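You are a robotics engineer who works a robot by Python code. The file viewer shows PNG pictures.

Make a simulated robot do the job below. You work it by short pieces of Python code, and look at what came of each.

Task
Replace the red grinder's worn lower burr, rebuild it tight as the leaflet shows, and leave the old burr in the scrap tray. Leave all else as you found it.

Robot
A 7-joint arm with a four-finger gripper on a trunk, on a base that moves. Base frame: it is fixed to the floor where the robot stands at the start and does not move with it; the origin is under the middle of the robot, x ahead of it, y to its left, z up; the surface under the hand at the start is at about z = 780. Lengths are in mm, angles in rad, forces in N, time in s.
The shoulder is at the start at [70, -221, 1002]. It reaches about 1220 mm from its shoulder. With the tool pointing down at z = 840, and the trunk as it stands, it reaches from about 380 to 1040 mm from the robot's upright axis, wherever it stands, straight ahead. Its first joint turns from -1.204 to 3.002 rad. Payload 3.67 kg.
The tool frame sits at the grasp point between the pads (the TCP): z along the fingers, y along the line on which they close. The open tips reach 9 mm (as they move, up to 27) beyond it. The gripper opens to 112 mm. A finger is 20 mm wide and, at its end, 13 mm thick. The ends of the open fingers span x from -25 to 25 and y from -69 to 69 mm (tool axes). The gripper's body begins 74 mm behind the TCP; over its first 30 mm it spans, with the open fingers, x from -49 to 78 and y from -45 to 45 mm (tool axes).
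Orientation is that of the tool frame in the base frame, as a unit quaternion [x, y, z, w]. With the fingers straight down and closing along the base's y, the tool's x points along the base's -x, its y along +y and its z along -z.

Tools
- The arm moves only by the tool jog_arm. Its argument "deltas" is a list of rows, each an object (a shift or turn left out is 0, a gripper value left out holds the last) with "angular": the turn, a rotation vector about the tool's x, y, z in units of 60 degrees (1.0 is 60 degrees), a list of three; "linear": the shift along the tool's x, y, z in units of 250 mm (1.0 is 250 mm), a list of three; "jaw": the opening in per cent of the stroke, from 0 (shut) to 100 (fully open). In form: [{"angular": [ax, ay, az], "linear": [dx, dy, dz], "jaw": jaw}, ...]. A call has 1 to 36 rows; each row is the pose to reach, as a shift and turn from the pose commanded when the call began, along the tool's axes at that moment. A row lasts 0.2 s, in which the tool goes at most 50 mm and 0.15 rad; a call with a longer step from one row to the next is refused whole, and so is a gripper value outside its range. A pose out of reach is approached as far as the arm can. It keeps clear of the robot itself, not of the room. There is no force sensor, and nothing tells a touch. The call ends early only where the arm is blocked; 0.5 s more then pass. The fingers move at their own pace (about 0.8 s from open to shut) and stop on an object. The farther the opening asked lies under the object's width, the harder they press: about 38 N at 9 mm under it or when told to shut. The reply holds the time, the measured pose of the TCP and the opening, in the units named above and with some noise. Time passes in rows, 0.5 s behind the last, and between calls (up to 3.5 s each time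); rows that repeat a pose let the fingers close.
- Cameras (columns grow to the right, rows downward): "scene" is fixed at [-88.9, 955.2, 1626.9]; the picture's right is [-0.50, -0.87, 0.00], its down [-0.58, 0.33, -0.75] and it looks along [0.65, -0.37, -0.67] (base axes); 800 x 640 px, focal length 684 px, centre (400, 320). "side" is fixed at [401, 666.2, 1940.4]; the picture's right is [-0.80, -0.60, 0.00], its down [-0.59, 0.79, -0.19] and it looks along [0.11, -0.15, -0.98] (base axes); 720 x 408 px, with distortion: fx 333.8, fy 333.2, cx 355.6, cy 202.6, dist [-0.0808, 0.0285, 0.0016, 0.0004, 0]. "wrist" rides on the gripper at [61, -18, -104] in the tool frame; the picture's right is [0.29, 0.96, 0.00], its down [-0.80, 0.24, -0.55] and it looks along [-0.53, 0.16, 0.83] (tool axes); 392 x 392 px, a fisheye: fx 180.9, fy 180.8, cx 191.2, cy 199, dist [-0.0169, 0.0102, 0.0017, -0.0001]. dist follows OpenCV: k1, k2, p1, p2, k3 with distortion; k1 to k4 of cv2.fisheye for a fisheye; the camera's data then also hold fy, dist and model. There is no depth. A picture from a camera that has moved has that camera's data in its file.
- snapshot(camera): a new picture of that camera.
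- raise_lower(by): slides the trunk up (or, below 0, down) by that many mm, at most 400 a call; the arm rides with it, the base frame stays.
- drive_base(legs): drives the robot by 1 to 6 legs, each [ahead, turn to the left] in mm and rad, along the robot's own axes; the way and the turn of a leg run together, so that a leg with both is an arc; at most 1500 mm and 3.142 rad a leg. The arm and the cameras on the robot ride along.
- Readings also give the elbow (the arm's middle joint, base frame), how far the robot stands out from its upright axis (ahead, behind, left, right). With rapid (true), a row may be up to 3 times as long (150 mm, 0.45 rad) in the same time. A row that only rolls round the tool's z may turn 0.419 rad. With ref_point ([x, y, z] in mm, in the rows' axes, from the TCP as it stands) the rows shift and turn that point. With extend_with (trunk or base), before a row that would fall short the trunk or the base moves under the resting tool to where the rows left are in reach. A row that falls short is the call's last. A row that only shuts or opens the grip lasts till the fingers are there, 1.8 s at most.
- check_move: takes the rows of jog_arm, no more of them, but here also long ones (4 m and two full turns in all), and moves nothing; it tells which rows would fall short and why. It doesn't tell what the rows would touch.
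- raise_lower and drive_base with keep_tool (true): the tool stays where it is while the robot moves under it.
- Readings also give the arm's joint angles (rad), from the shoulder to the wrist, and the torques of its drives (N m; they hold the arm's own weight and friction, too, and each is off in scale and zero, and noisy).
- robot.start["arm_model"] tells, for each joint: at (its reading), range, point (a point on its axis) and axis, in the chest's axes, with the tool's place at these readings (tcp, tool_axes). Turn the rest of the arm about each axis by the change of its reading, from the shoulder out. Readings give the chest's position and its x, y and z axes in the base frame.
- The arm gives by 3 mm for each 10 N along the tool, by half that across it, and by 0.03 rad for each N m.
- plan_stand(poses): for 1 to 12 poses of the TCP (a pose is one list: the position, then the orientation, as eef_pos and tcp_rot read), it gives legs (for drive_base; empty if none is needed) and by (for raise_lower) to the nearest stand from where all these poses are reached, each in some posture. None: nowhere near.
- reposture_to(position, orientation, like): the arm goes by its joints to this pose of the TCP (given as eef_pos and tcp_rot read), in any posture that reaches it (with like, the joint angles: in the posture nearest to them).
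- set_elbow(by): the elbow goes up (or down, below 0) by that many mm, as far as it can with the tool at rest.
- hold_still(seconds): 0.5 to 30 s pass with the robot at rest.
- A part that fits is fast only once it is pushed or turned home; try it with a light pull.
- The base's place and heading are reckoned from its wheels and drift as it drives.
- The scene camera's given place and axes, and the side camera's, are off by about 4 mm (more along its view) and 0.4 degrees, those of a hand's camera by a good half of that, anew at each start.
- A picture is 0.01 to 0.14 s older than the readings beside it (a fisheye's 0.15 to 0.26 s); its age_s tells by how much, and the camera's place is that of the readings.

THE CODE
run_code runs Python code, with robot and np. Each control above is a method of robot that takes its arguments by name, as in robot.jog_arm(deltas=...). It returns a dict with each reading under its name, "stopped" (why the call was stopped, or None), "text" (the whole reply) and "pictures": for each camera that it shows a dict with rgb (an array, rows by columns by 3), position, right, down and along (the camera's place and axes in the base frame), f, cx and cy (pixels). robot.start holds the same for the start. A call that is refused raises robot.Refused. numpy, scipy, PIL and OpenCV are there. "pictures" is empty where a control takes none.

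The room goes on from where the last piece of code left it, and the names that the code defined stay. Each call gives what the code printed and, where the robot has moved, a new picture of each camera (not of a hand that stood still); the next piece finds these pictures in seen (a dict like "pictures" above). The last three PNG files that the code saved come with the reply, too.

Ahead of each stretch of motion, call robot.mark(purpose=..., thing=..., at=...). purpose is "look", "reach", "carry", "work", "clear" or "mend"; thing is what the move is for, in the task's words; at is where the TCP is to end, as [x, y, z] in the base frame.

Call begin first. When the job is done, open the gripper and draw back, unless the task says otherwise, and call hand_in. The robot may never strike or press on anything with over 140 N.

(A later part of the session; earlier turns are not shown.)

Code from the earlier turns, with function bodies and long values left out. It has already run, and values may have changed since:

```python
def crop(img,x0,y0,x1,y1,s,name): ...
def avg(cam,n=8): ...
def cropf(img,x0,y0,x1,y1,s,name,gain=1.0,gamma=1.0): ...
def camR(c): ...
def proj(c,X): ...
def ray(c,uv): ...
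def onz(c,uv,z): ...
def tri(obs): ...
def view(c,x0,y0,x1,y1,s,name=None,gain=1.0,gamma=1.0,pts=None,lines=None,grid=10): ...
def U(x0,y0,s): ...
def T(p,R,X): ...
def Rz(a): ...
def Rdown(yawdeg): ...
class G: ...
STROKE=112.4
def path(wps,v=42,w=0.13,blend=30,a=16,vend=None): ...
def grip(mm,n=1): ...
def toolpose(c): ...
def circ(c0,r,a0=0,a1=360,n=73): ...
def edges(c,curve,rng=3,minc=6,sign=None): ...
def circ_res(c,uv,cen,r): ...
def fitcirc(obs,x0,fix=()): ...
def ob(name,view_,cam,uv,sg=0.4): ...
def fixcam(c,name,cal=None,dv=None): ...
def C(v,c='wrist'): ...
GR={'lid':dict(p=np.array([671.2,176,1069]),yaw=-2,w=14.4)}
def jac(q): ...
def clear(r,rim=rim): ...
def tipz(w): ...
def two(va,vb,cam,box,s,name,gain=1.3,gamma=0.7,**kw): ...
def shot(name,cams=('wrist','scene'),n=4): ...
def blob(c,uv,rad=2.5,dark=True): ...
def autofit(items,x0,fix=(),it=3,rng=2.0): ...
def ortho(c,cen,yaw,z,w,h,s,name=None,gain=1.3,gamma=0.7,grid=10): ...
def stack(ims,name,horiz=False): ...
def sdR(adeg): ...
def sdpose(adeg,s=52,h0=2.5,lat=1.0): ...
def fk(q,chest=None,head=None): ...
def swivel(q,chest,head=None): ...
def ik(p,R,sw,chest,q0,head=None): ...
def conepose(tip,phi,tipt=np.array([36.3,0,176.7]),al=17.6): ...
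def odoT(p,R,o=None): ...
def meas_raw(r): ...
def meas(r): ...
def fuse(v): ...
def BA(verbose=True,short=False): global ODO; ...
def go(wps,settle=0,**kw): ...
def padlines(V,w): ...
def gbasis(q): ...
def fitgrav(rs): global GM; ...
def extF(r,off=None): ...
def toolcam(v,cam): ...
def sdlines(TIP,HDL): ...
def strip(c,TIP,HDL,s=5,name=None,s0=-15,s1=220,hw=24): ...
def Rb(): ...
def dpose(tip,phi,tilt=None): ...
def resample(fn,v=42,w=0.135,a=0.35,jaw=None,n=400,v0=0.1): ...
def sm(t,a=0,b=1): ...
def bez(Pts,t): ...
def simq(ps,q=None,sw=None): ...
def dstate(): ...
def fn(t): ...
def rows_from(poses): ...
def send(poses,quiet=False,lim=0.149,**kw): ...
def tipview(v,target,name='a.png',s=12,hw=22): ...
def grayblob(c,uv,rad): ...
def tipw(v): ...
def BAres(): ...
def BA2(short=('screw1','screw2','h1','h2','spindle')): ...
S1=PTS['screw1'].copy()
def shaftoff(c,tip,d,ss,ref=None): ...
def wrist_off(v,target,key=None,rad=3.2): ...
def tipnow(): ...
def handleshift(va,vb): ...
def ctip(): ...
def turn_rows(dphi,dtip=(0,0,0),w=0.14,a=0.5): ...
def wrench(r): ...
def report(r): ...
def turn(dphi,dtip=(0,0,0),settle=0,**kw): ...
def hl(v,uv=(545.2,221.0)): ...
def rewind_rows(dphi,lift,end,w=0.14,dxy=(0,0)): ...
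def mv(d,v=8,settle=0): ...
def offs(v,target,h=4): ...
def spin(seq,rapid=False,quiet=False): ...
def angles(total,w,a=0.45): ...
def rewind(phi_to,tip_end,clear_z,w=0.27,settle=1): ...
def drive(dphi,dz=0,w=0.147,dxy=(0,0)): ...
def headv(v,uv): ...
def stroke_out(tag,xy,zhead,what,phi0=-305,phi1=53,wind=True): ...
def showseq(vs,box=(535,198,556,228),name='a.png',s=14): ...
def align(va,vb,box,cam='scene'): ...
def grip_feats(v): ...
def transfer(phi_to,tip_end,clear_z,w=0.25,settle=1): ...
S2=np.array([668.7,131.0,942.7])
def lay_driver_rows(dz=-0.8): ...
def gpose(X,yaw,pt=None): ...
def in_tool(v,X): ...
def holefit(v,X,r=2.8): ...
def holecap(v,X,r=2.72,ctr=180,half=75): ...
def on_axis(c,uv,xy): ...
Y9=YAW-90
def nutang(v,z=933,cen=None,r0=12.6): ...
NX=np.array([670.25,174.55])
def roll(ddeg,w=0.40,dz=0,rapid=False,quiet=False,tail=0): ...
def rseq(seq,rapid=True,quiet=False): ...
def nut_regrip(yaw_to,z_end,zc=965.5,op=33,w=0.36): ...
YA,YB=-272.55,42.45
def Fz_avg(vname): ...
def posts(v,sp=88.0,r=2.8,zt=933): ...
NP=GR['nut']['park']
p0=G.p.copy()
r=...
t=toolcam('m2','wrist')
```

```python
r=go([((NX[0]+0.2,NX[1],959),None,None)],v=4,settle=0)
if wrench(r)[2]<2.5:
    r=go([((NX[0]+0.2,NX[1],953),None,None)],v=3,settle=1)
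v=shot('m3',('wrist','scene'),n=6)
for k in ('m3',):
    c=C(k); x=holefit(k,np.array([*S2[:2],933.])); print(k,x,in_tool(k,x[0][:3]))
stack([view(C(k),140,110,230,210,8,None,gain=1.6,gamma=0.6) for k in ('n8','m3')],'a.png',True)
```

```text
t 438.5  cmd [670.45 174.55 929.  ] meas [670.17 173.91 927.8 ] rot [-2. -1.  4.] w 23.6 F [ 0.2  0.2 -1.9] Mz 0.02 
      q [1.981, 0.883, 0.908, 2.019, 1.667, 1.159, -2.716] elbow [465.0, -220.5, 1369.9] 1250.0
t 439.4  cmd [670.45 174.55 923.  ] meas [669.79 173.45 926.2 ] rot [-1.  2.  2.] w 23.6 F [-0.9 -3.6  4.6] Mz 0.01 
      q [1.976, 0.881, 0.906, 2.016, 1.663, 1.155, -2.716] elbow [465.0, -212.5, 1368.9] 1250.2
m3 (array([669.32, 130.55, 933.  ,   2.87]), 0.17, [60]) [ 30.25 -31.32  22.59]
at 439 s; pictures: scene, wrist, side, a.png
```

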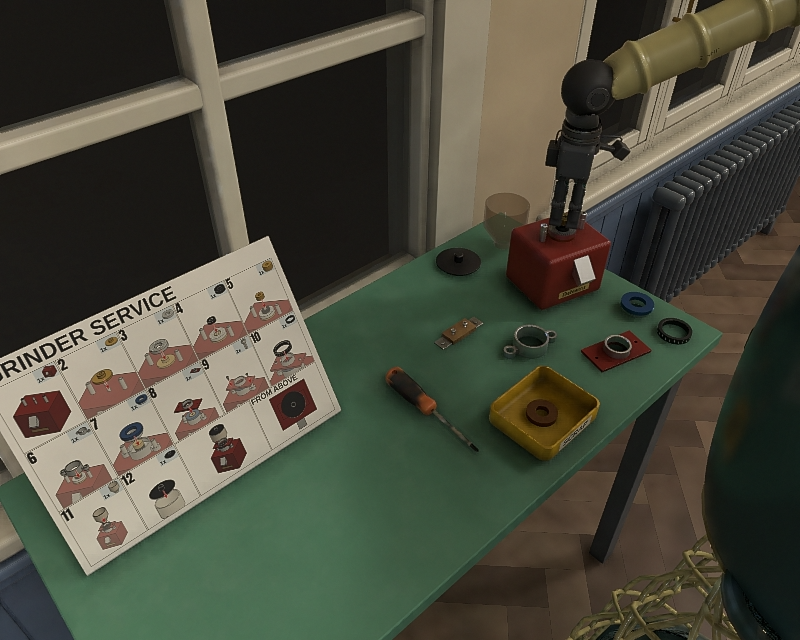

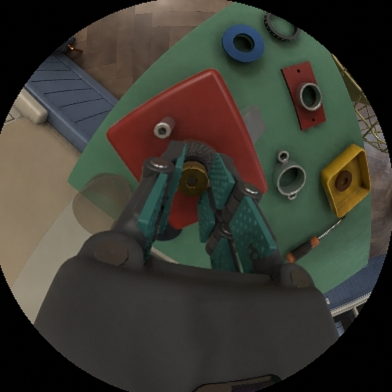

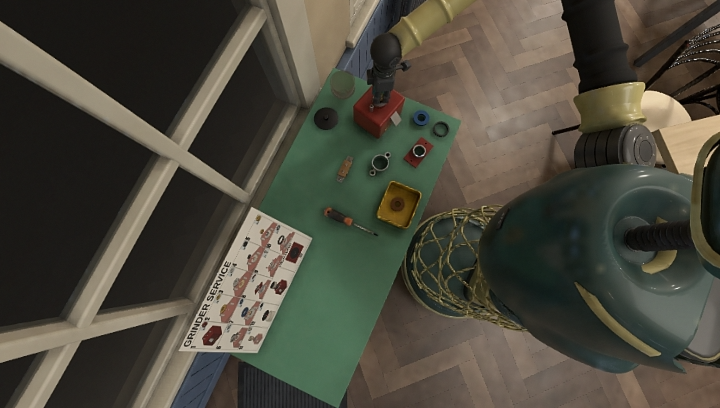

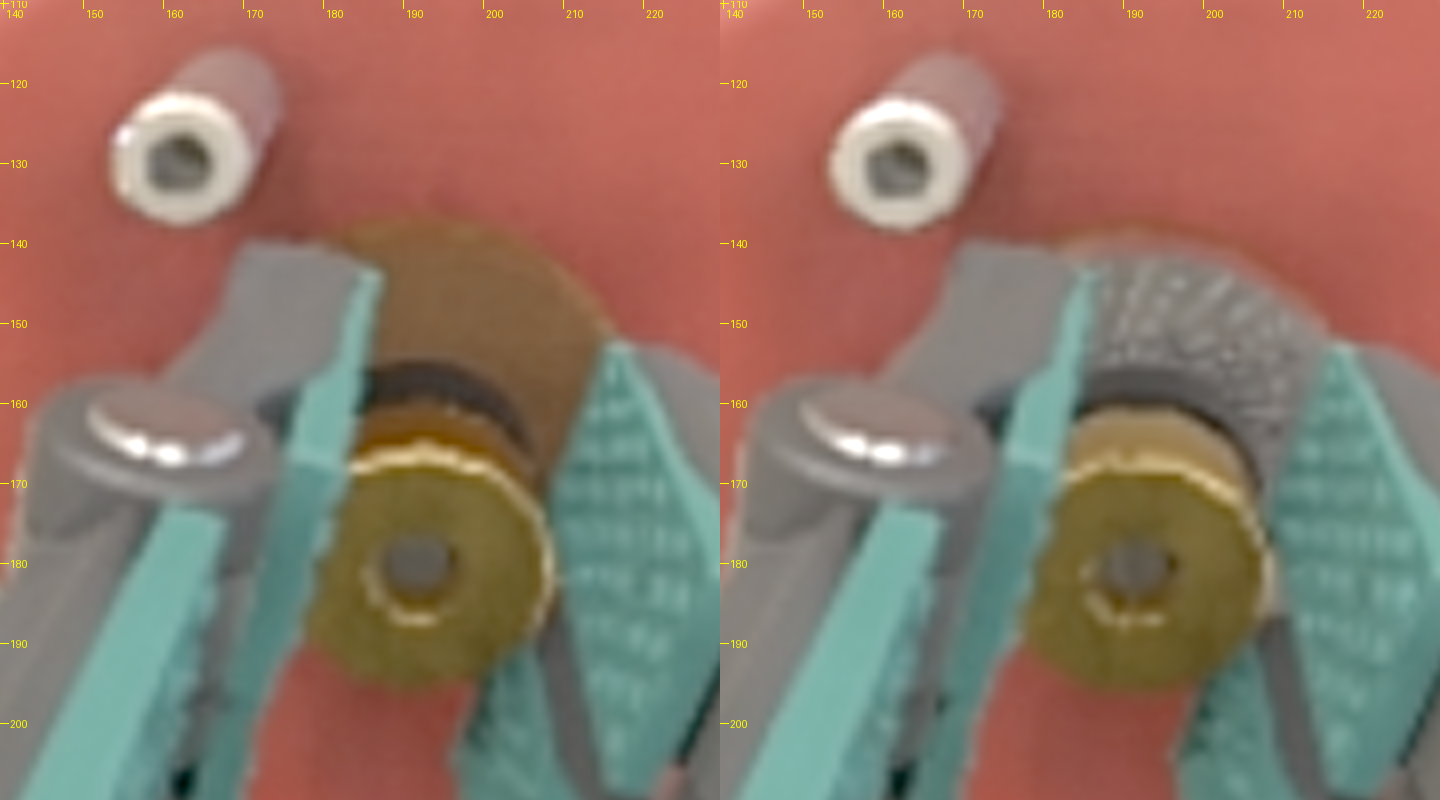

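```python
robot.mark(purpose='work',thing='burr nut',at=[*NX,951])
r=roll(YA-G.yaw,w=0.3,dz=0,tail=1); NI=315
v=shot('m4',('wrist',)); print(posts('m4'))
for i in range(2):
    if abs(wrench(r)[3])>0.3: break
    r=nut_regrip(YB,955.2-NI/360)
    r=roll(-315,w=0.33,dz=-1.2,rapid=True,tail=1); NI+=315
    v=shot('m4_%d'%i,('wrist',)); print(NI/360,posts('m4_%d'%i))
stack([view(C(k),160,145,225,210,7,None,gain=1.4,gamma=0.7) for k in ('m4','m4_0','m4_1','n2')],'a.png',True)
```

```text
t 443.8  cmd [670.45 174.55 923.  ] meas [671.28 174.21 923.3 ] rot [ 1. -4.  4.] w 23.6 F [ 0.3 -3.6  4.1] Mz 0.04 
      q [2.138, 0.77, 0.668, 2.016, 1.765, 0.983, 2.756] elbow [469.5, -178.9, 1437.5] 1251.1
(array([-0.7 , -0.05, 21.91]), -176.89)
t 449.3  cmd [670.45 174.55 924.33] meas [671.78 173.94 925.1 ] rot [6. 2. 2.] w 22.8 F [ 2.3 -1.1 -0.7] Mz 0.08 
      q [1.957, 0.888, 0.922, 2.014, 1.655, 1.159, -2.712] elbow [465.9, -218.0, 1366.0] 1253.7
t 453.3  cmd [670.45 174.55 923.12] meas [671.71 174.02 922.7 ] rot [ 1.  1. -5.] w 22.8 F [ 2.8 -0.5  0.8] Mz -0.2 
      q [2.114, 0.789, 0.703, 2.016, 1.749, 1.011, 2.768] elbow [469.5, -183.6, 1424.5] 1250.9
1.75 (array([-0.11, -0.14, 20.54]), -176.06)
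t 458.7  cmd [670.45 174.55 923.45] meas [671.33 174.72 922.4 ] rot [5. 4. 4.] w 23.8 F [ 0.  -0.4 -0.8] Mz 0.03 
      q [1.957, 0.89, 0.929, 2.014, 1.658, 1.166, -2.719] elbow [462.5, -218.3, 1360.7] 1248.1
t 462.7  cmd [670.45 174.55 922.25] meas [671.13 174.27 923.  ] rot [-0. -3. -5.] w 23.8 F [ 2.  -0.8  0.8] Mz -0.12 
      q [2.082, 0.813, 0.75, 2.016, 1.723, 1.044, 2.779] elbow [466.9, -192.5, 1410.2] 1249.8
2.625 (array([ 0.31, -0.01, 19.75]), -175.72)
at 463 s; pictures: scene, wrist, side, a.png
```

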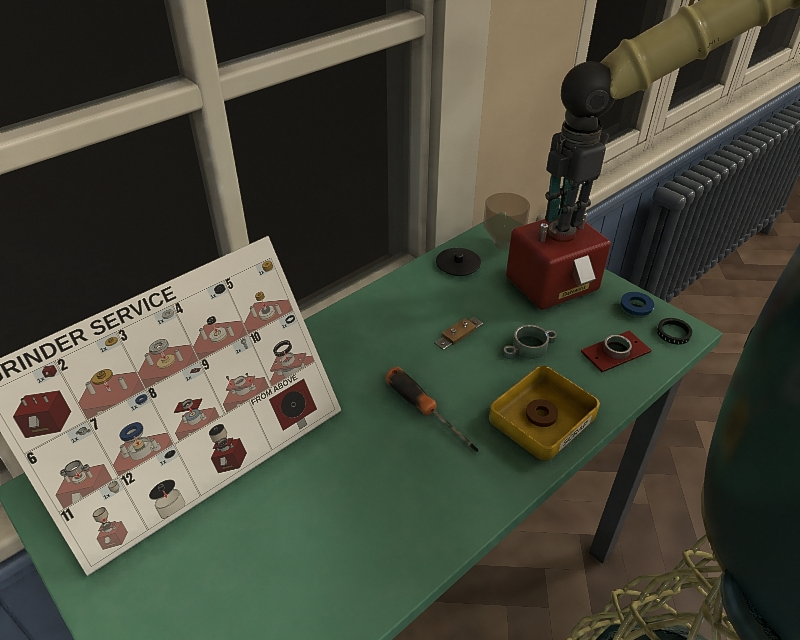

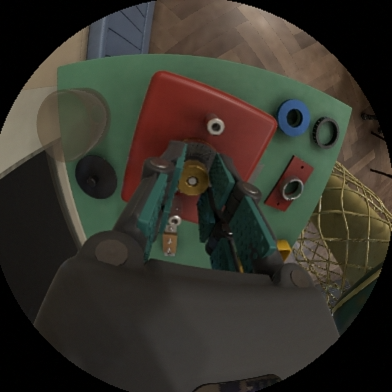

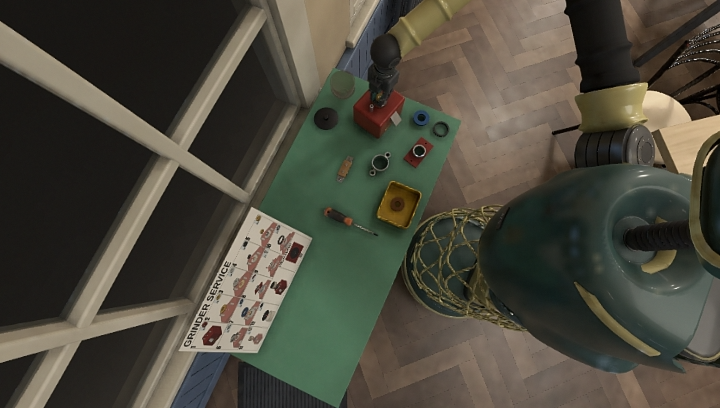

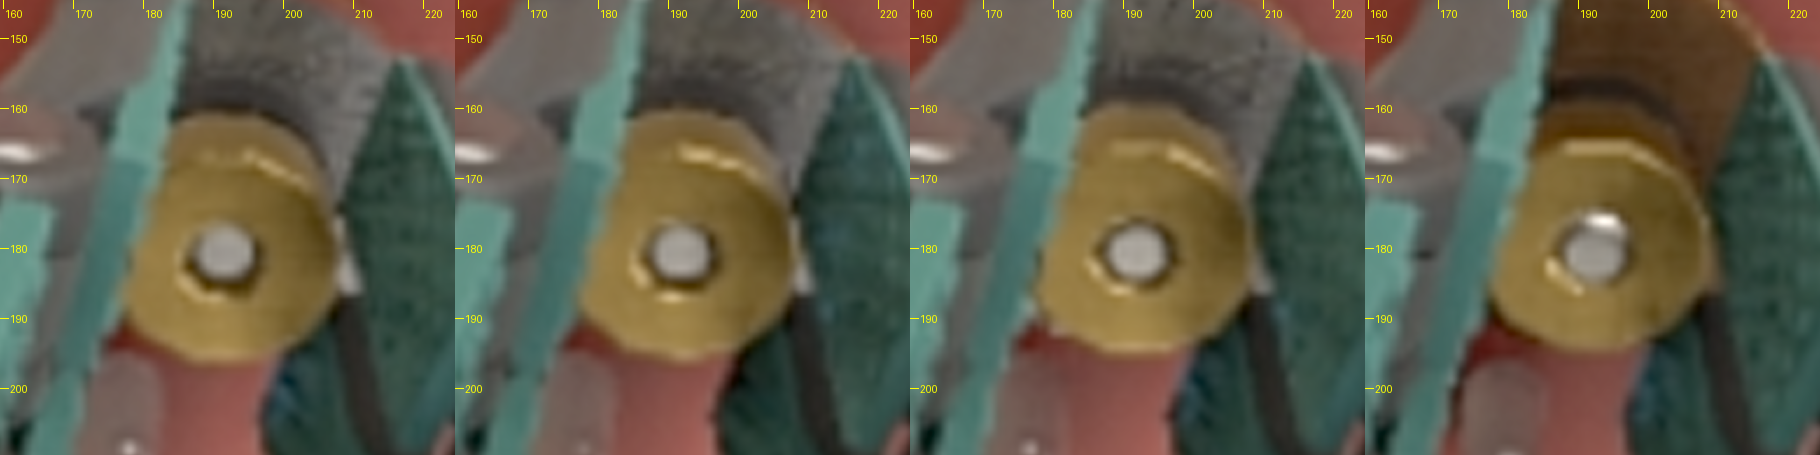

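```python
r=nut_regrip(YB,955.2-NI/360)
r=roll(-315,w=0.33,dz=-1.2,rapid=True,tail=1); NI+=315
v=shot('m5',('wrist',)); print(NI/360,posts('m5'))
if abs(wrench(r)[3])<0.35:
    r=nut_regrip(YB,955.2-NI/360)
    for d in (90,45,45,45,45,45):
        r=roll(-d,w=0.14,dz=-d/360,tail=0); NI+=d
        print(NI/360)
        if abs(wrench(r)[3])>0.35: break
v=shot('m6',('wrist','scene'))
stack([view(C(k),160,145,225,210,7,None,gain=1.4,gamma=0.7) for k in ('m5','m6','n2')],'a.png',True)
```

```text
t 468.0  cmd [670.45 174.55 922.58] meas [670.88 172.96 920.3 ] rot [-0. -4. -1.] w 22.8 F [-0.1 -2.9 -1.6] Mz -0.04 
      q [1.936, 0.899, 0.951, 2.018, 1.637, 1.18, -2.705] elbow [461.8, -219.6, 1353.5] 1249.6
t 472.0  cmd [670.45 174.55 921.38] meas [670.79 173.41 919.9 ] rot [ 1. -1.  1.] w 22.8 F [ 0.4 -1.6 -2.6] Mz -0.11 
      q [2.047, 0.833, 0.792, 2.014, 1.7, 1.073, 2.78] elbow [467.0, -201.3, 1398.9] 1251.1
3.5 (array([-0.27, -0.02, 18.1 ]), -176.38)
t 477.4  cmd [670.45 174.55 921.7 ] meas [670.08 173.85 921.2 ] rot [ 3. -1.  2.] w 23.7 F [ 0.2 -1.8 -2.4] Mz -0.02 
      q [1.908, 0.909, 0.981, 2.016, 1.625, 1.196, -2.707] elbow [465.5, -226.4, 1346.0] 1252.3
t 480.4  cmd [670.45 174.55 921.45] meas [669.57 175.32 921.1 ] rot [ 2. -1.  0.] w 23.7 F [-1.2  2.  -2.8] Mz 0.04 
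      q [1.939, 0.895, 0.946, 2.018, 1.639, 1.175, -1.134] elbow [467.8, -220.0, 1354.9] 1249.6
3.75
t 482.2  cmd [670.45 174.55 921.33] meas [670.13 175.47 921.  ] rot [-0. -3. -2.] w 23.7 F [ 1.7  0.2 -2.1] Mz 0.04 
      q [1.941, 0.89, 0.934, 2.016, 1.639, 1.164, -0.347] elbow [462.5, -219.8, 1359.4] 1252.0
3.875
t 483.8  cmd [670.45 174.55 921.2 ] meas [670.1  174.89 920.9 ] rot [ 1. -2. 16.] w 23.7 F [ 1.9 -0.3 -1.2] Mz 0.32 
      q [1.958, 0.885, 0.915, 2.018, 1.646, 1.154, 0.421] elbow [463.8, -217.7, 1363.7] 1251.2
4.0
t 485.6  cmd [670.45 174.55 921.08] meas [670.17 174.89 921.1 ] rot [ 4. -4. 14.] w 23.7 F [ 1.3 -0.6 -2.6] Mz 0.42 
      q [1.984, 0.873, 0.88, 2.018, 1.66, 1.127, 1.204] elbow [465.3, -214.0, 1370.4] 1251.3
4.125
at 486 s; pictures: scene, wrist, side, a.png
```

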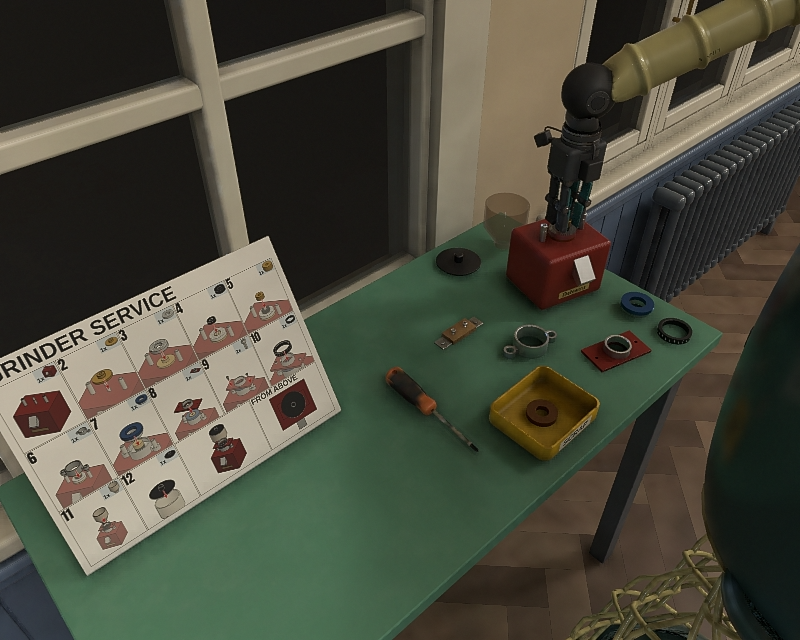

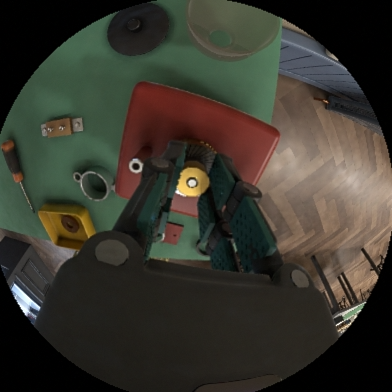

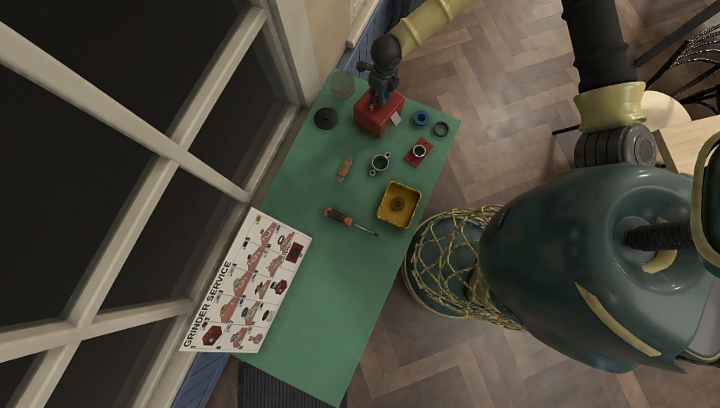

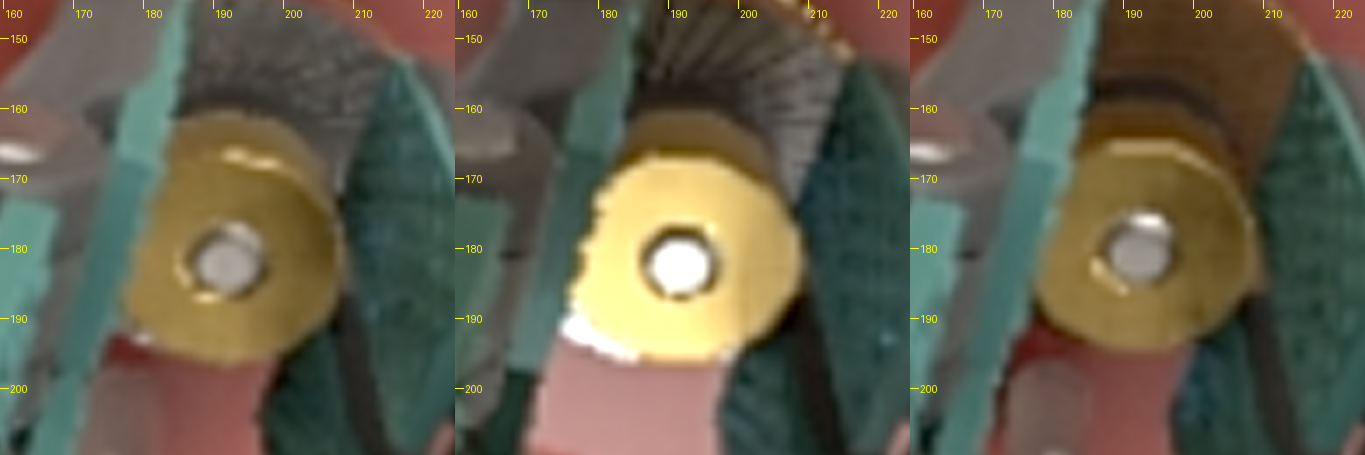

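```python
print(nutang('m6')); 
r=roll(-8,w=0.06,tail=1); NI+=8
v=shot('m7',('wrist','scene'),n=6); print(nutang('m7'))
stack([ortho(C(k),NX,0,933,40,40,14,None,gain=0.9,gamma=1.0) for k in ('m6','m7')],'a.png',True)
stack([view(C(k),160,145,225,210,9,None,gain=1.0,gamma=0.8) for k in ('m6','m7')],'b.png',True)
```

```text
(array([669.76, 175.17, 933.  ,  12.22]), {8: (np.float64(0.101), np.float64(40.5)), 10: (np.float64(0.065), np.float64(3.9)), 12: (np.float64(0.095), np.float64(5.8)), 14: (np.float64(0.029), np.float64(18.9)), 16: (np.float64(0.065), np.float64(13.4))})
t 486.7  cmd [670.45 174.55 921.08] meas [669.99 174.88 921.1 ] rot [0. 2. 8.] w 23.1 F [ 0.5 -2.1 -3.2] Mz 0.09 
      q [1.984, 0.873, 0.883, 2.016, 1.665, 1.136, 1.347] elbow [468.9, -213.8, 1371.7] 1248.8
(array([669.33, 174.29, 933.  ,  12.17]), {8: (np.float64(0.049), np.float64(8.8)), 10: (np.float64(0.04), np.float64(27.1)), 12: (np.float64(0.143), np.float64(1.2)), 14: (np.float64(0.107), np.float64(17.3)), 16: (np.float64(0.006), np.float64(6.8))})
at 487 s; pictures: scene, wrist, side, a.png, b.png
```

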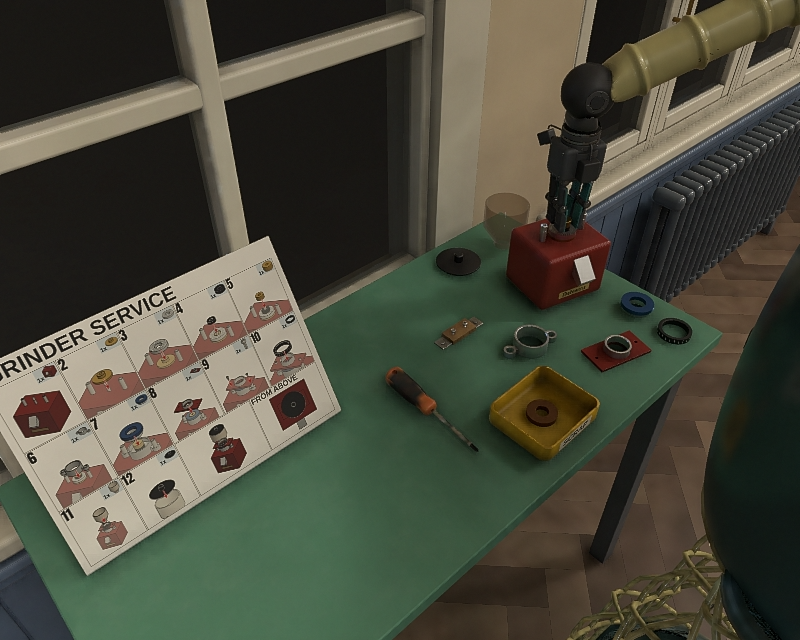

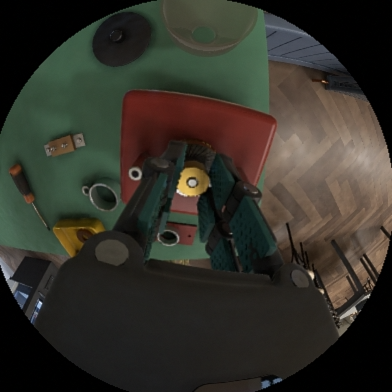

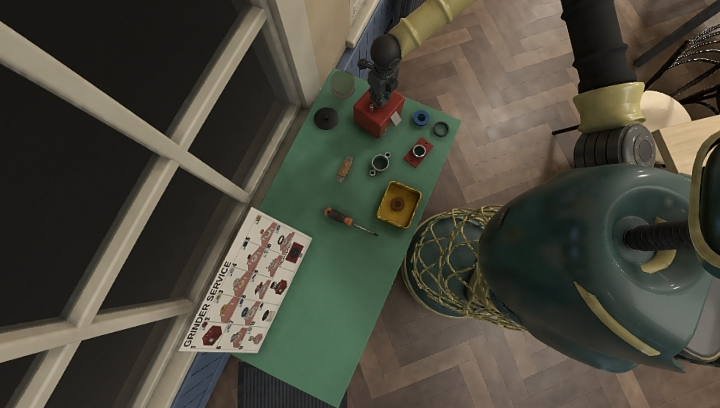

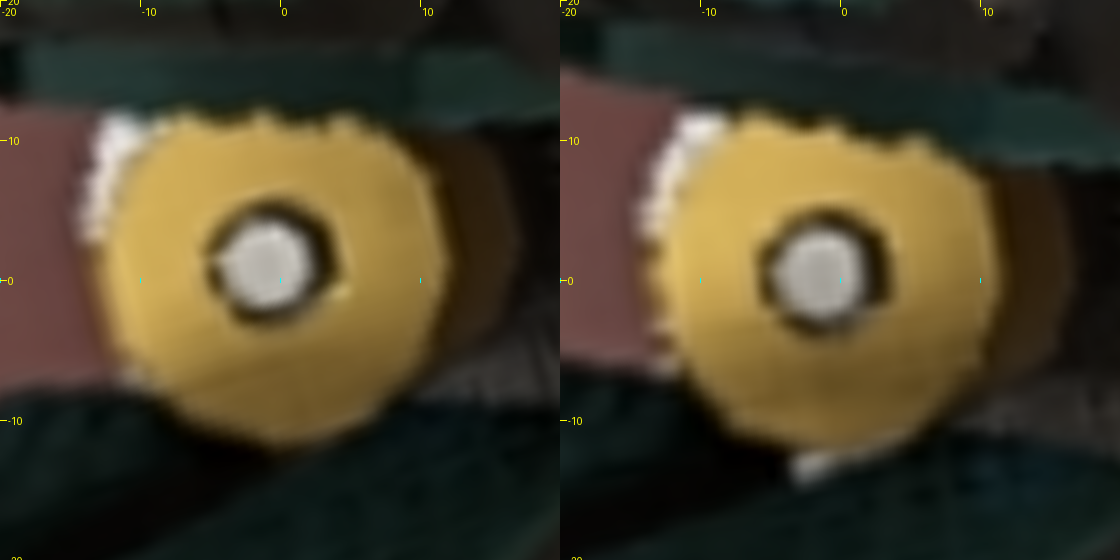

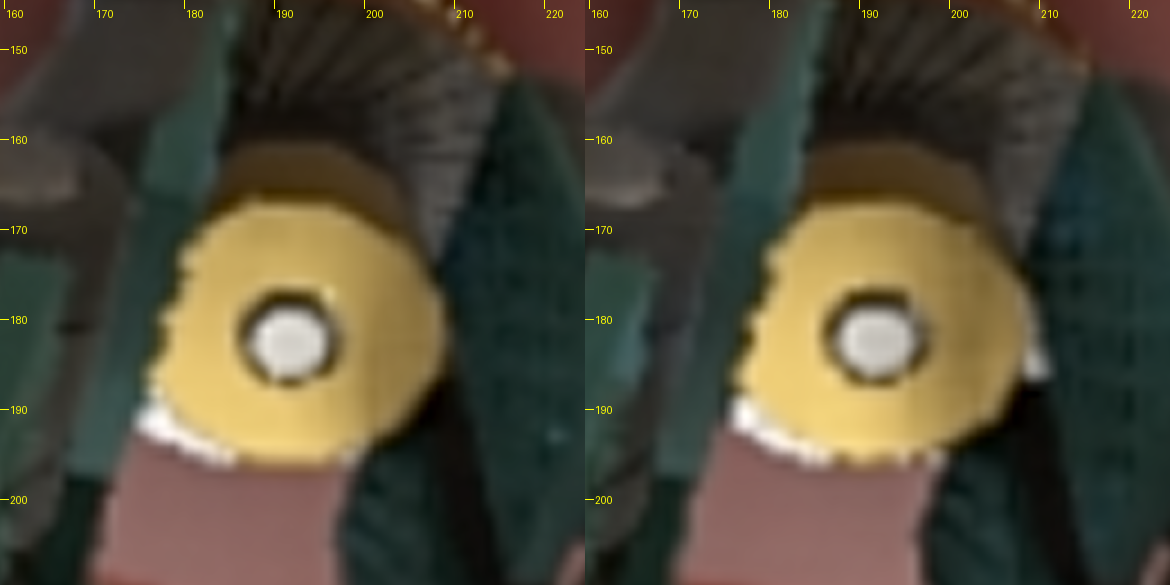

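```python
r=roll(-15,w=0.06,tail=1); NI+=15
v=shot('m8',('wrist','scene'),n=6); print(nutang('m8'))
stack([ortho(C(k),NX,0,933,40,40,14,None,gain=0.9,gamma=1.0) for k in ('m6','m7','m8')],'a.png',True)
```

```text
t 488.2  cmd [670.45 174.55 921.08] meas [670.06 174.75 921.2 ] rot [-1. -4. 31.] w 23.1 F [ 2.3 -0.9 -1.6] Mz 0.82 
      q [1.995, 0.869, 0.871, 2.019, 1.663, 1.127, 1.59] elbow [464.5, -212.5, 1372.4] 1248.8
(array([669.35, 174.87, 933.  ,  12.44]), {8: (np.float64(0.212), np.float64(15.4)), 10: (np.float64(0.24), np.float64(13.0)), 12: (np.float64(0.138), np.float64(2.6)), 14: (np.float64(0.092), np.float64(11.4)), 16: (np.float64(0.057), np.float64(13.9))})
at 488 s; pictures: scene, wrist, side, a.png
```

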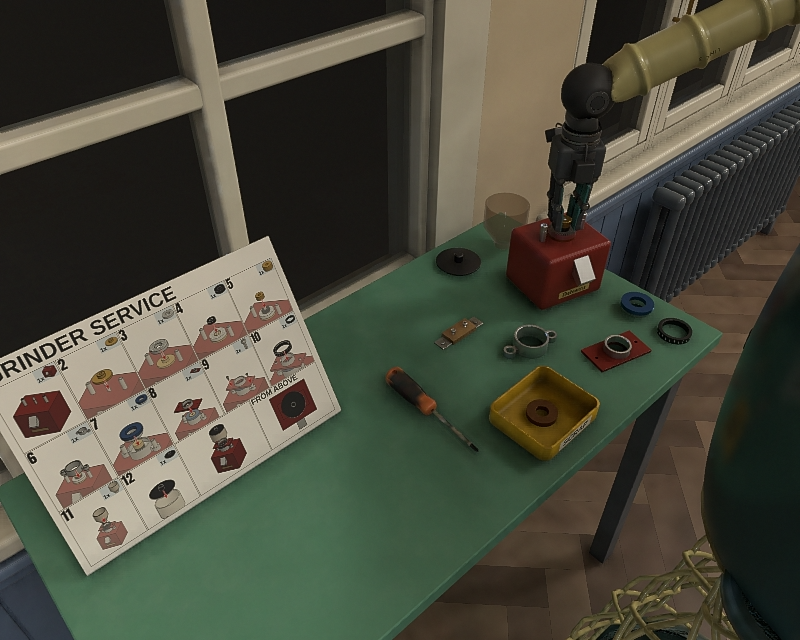

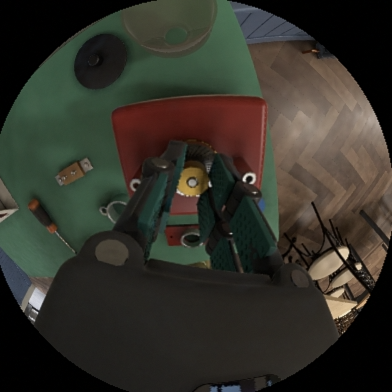

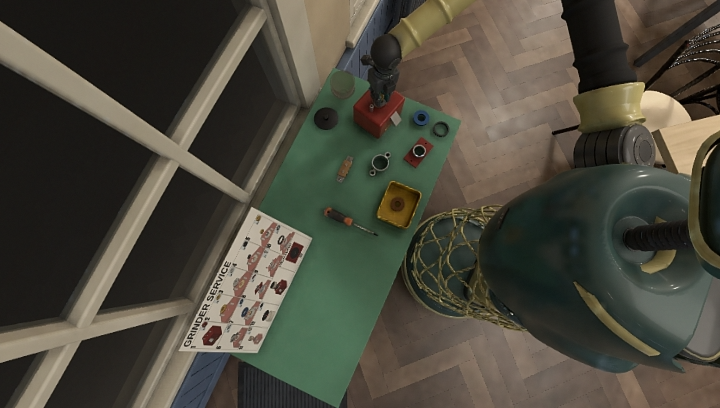

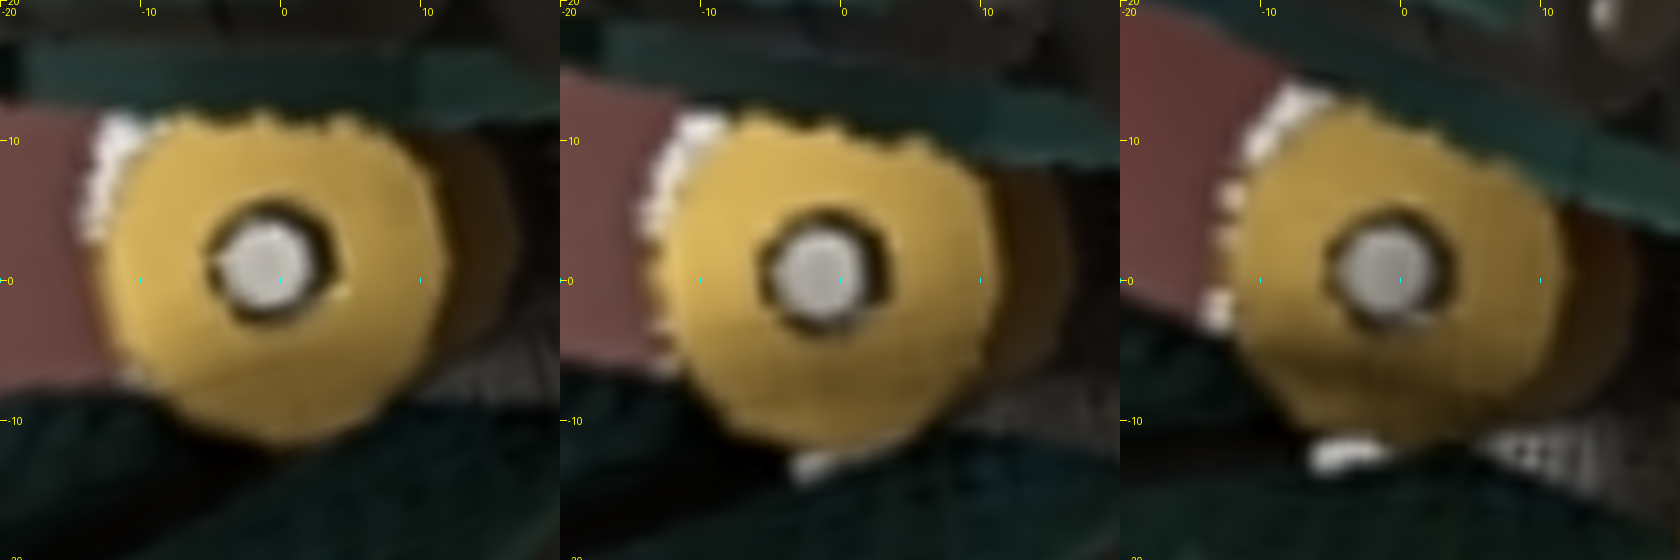

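```python
robot.mark(purpose='clear',thing='burr nut',at=[*NX,985])
G.cp=np.array([0,0,24.])
grip(32)
CP=GR['chamber']['park']; print(CP)
robot.mark(purpose='reach',thing='grinding chamber',at=CP.tolist())
r=go([((*NX,972),None,32,20),((660,190,992),Rdown(G.yaw+15),40),((552,320,975),Rdown(Y9-25),60),((552,320,880),Rdown(Y9),70),((552,320,840),None,70),((552,320,815.2),None,70,14)],blend=20,settle=1); G.yaw=Y9
v=shot('c5',('wrist','scene'),n=6)
t=toolcam('c5','wrist'); print(autofit([(t,0,360)],[-0.6,-0.3,9,29.8],fix=(2,),rng=3))
t=toolcam('c4','wrist'); print(autofit([(t,0,360)],[-0.6,-0.3,9,29.8],fix=(2,),rng=3))
stack([view(C(k),140,100,250,245,6,None,gain=1.3,gamma=0.8) for k in ('c4','c5')],'a.png',True)
stack([view(C(k,'scene'),540,205,590,250,14,None,gain=1.6,gamma=0.7) for k in ('u3','c5')],'b.png',True)
```

```text
t 489.0  cmd [670.45 174.55 927.08] meas [671.66 174.72 926.3 ] rot [ 2. -0.  2.] w 31.9 F [ 0.   0.2 -1.4] Mz 0.02 
      q [1.995, 0.867, 0.871, 2.016, 1.67, 1.127, 1.613] elbow [466.6, -210.5, 1374.7] 1248.8
[552.  320.  814.7]
t 493.7  cmd [552.  320.  791.2] meas [551.3  320.51 791.9 ] rot [-1. -1.  4.] w 70.0 F [-0.3 -0.4 -0.5] Mz 0.05 
      q [1.742, 0.578, 0.888, 2.119, 1.372, 1.0, 0.159] elbow [561.4, -79.9, 1304.1] 1249.2
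(array([-0.92,  0.15,  9.  , 29.93]), 0.61, [49])
(array([-0.6 , -0.28,  9.  , 29.82]), 0.41, [50])
at 494 s; pictures: scene, wrist, side, a.png, b.png
```

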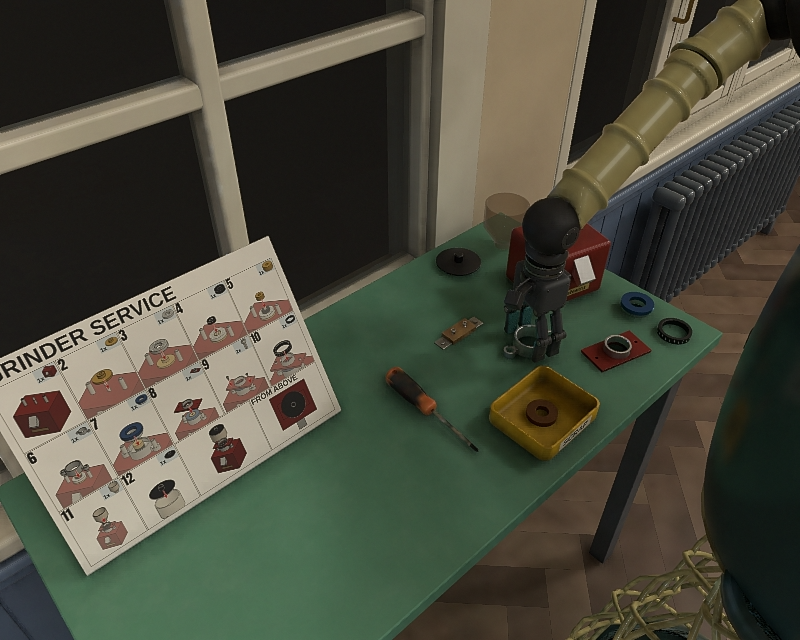

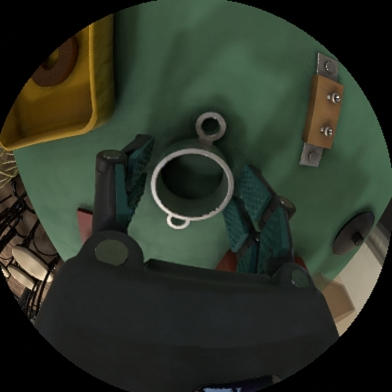

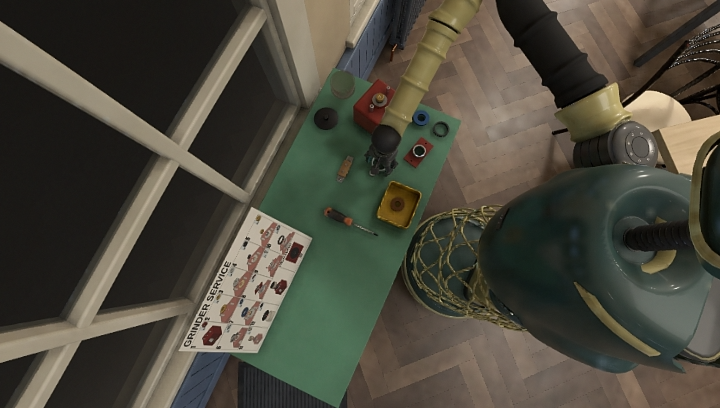

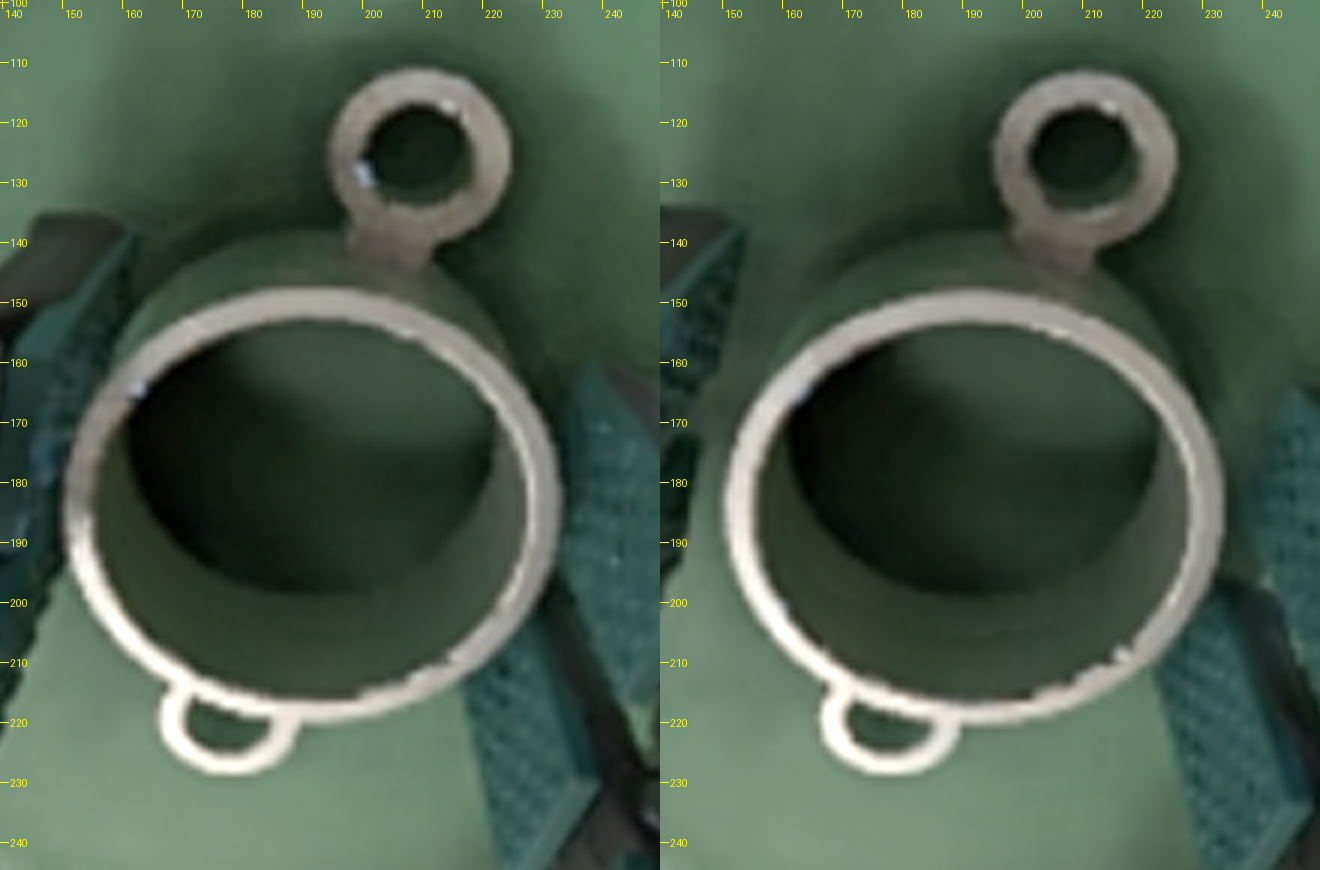

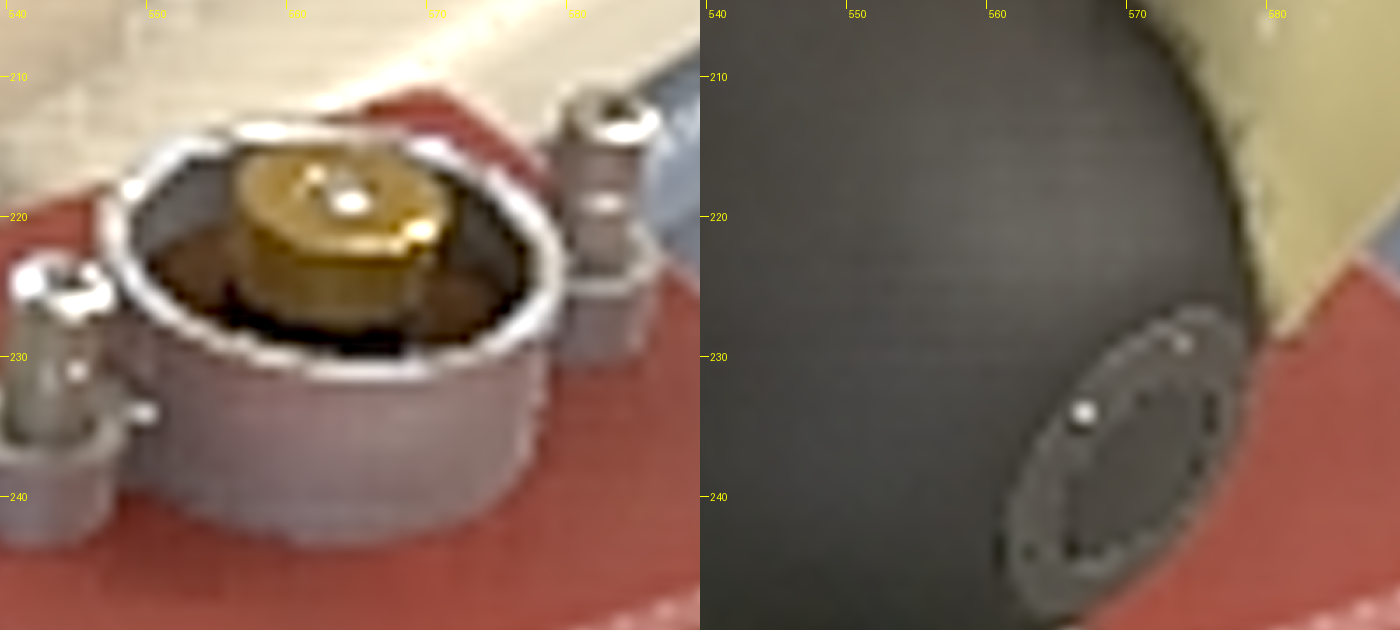

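```python
r=grip(51)
robot.mark(purpose='carry',thing='grinding chamber',at=[670.4,174.9,936])
G.cp=np.array([0,0,35.5])
r=go([((552,320,995),None,None),((670.4,174.9,995),None,None),((670.4,174.9,972),None,None,14)],blend=22,settle=2)
v=shot('c6',('wrist','scene'),n=6)
def ears(v,z=23.5):
    t=toolcam(v,'wrist')
    a=autofit([(t,-120,120)],[43.3,0,z,11],fix=(2,),rng=2.0); b=autofit([(t,110,250)],[-44.7,0,z,11],fix=(2,3),rng=2.0)
    c=autofit([(t,0,360)],[-0.6,-0.3,9,29.8],fix=(2,),rng=2.5)
    return a,b,c
for k in ('c2','c3','c4','c6'): print(k,ears(k))
c=C('c6')
for S in (S1,S2):
    x=autofit([(c,0,360)],[*S[:2],933,2.8],fix=(2,),rng=1.5); print(x,in_tool('c6',x[0][:3]))
view(c,140,100,250,245,8,'a.png',gain=1.3,gamma=0.8)
view(C('c6','scene'),525,180,600,260,12,'b.png',gain=1.6,gamma=0.7)
```

```text
t 495.0  cmd [552.  320.  791.2] meas [551.7  320.21 791.8 ] rot [-1. -1.  4.] w 58.0 F [-0.7 -0.5 -0.4] Mz 0.04 
      q [1.742, 0.579, 0.888, 2.119, 1.374, 0.998, 0.157] elbow [560.4, -79.9, 1302.7] 1249.2
t 498.2  cmd [670.4 174.9 936.5] meas [669.59 175.52 935.9 ] rot [-1. -1.  4.] w 58.0 F [ 0.  -0.4 -1.6] Mz 0.02 
      q [1.977, 0.894, 0.939, 2.023, 1.67, 1.189, -0.36] elbow [461.1, -218.9, 1368.5] 1251.1
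c2 ((array([42.8 , -0.18, 23.5 , 10.68]), 0.43, [39]), (array([-44.4 ,  -0.03,  23.5 ,  11.  ]), 0.57, [11]), (array([-0.61, -0.21,  9.  , 29.87]), 0.37, [57]))
c3 ((array([42.96, -0.3 , 23.5 , 10.56]), 0.24, [40]), (array([-46.86,   1.11,  23.5 ,  11.  ]), 1.08, [21]), (array([-0.62, -0.28,  9.  , 29.87]), 0.36, [57]))
c4 ((array([42.98, -0.28, 23.5 , 10.51]), 0.1, [40]), (array([-44.41,  -0.13,  23.5 ,  11.  ]), 0.19, [23]), (array([-0.62, -0.28,  9.  , 29.83]), 0.12, [55]))
c6 ((array([43.43, -0.2 , 23.5 , 10.53]), 0.14, [40]), (array([-43.29,  -0.38,  23.5 ,  11.  ]), 0.21, [19]), (array([-0.11, -0.26,  9.  , 29.76]), 0.18, [58]))
(array([671.6 , 219.24, 933.  ,   4.11]), 0.57, [41]) [43.73  0.66 38.09]
Traceback (most recent call last):
  File "code137", line 14, in <module>
    x=autofit([(c,0,360)],[*S[:2],933,2.8],fix=(2,),rng=1.5); print(x,in_tool('c6',x[0][:3]))
  File "code28", line 8, in autofit
    x,e=fitcirc(obs,x,fix)
        ~~~~~~~^^^^^^^^^^^
  File "code8", line 36, in fitcirc
    s=least_squares(f,x0[fr],loss='soft_l1',f_scale=0.3); x=x0.copy(); x[fr]=s.x
  File "code8", line 35, in f
    return np.concatenate([circ_res(c,uv,x[:3],x[3]) for c,uv in obs])
           ~~~~~~~~~~~~~~^^^^^^^^^^^^^^^^^^^^^^^^^^^^^^^^^^^^^^^^^^^^^
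ValueError: need at least one array to concatenate
at 498 s; pictures: scene, wrist, side
```

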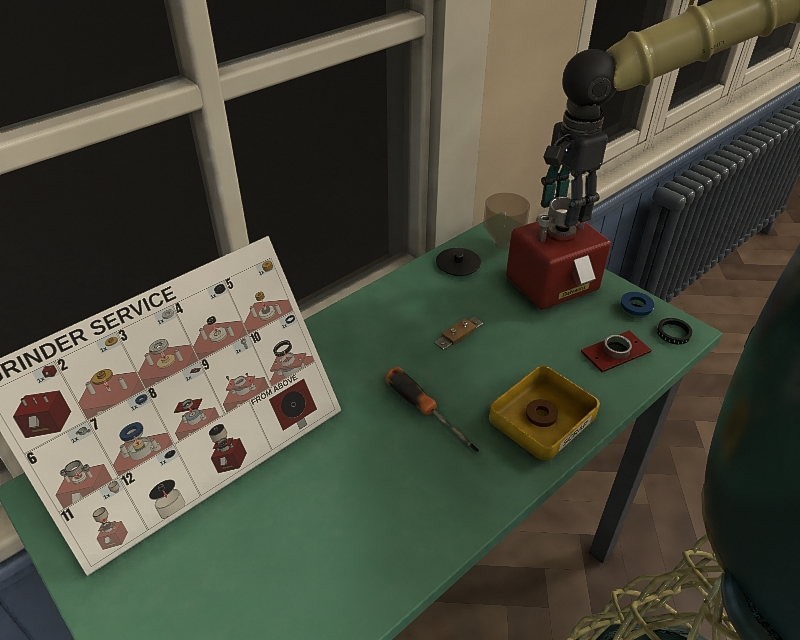

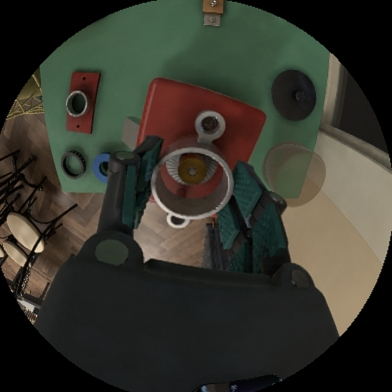

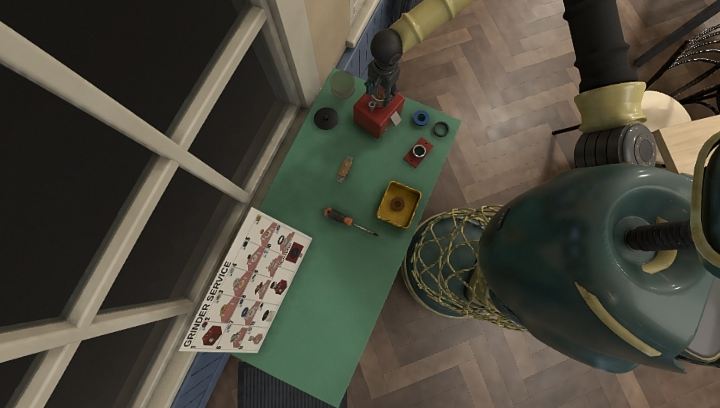

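```python
c=C('c6')
x=holefit('c6',np.array([*S1[:2],933.])); print(x,in_tool('c6',x[0][:3]))
x=autofit([(c,0,360)],[670,174.6,933,12.75],fix=(2,),rng=2.5); print('nut',x,in_tool('c6',x[0][:3]))
print(nutang('c6'))
view(c,140,100,250,245,8,'a.png',gain=1.3,gamma=0.8)
view(C('c6','scene'),525,180,600,260,12,'b.png',gain=1.6,gamma=0.7)
```

```text
(array([668.88, 220.12, 933.  ,   2.88]), 0.39, [40]) [44.5  -2.09 38.09]
nut (array([669.43, 174.61, 933.  ,  12.58]), 0.59, [58]) [-0.95  0.3  38.18]
(array([669.42, 174.62, 933.  ,  12.59]), {8: (np.float64(0.075), np.float64(27.1)), 10: (np.float64(0.07), np.float64(20.3)), 12: (np.float64(0.093), np.float64(1.4)), 14: (np.float64(0.064), np.float64(19.5)), 16: (np.float64(0.032), np.float64(19.2))})
at 498 s; pictures: a.png, b.png
```

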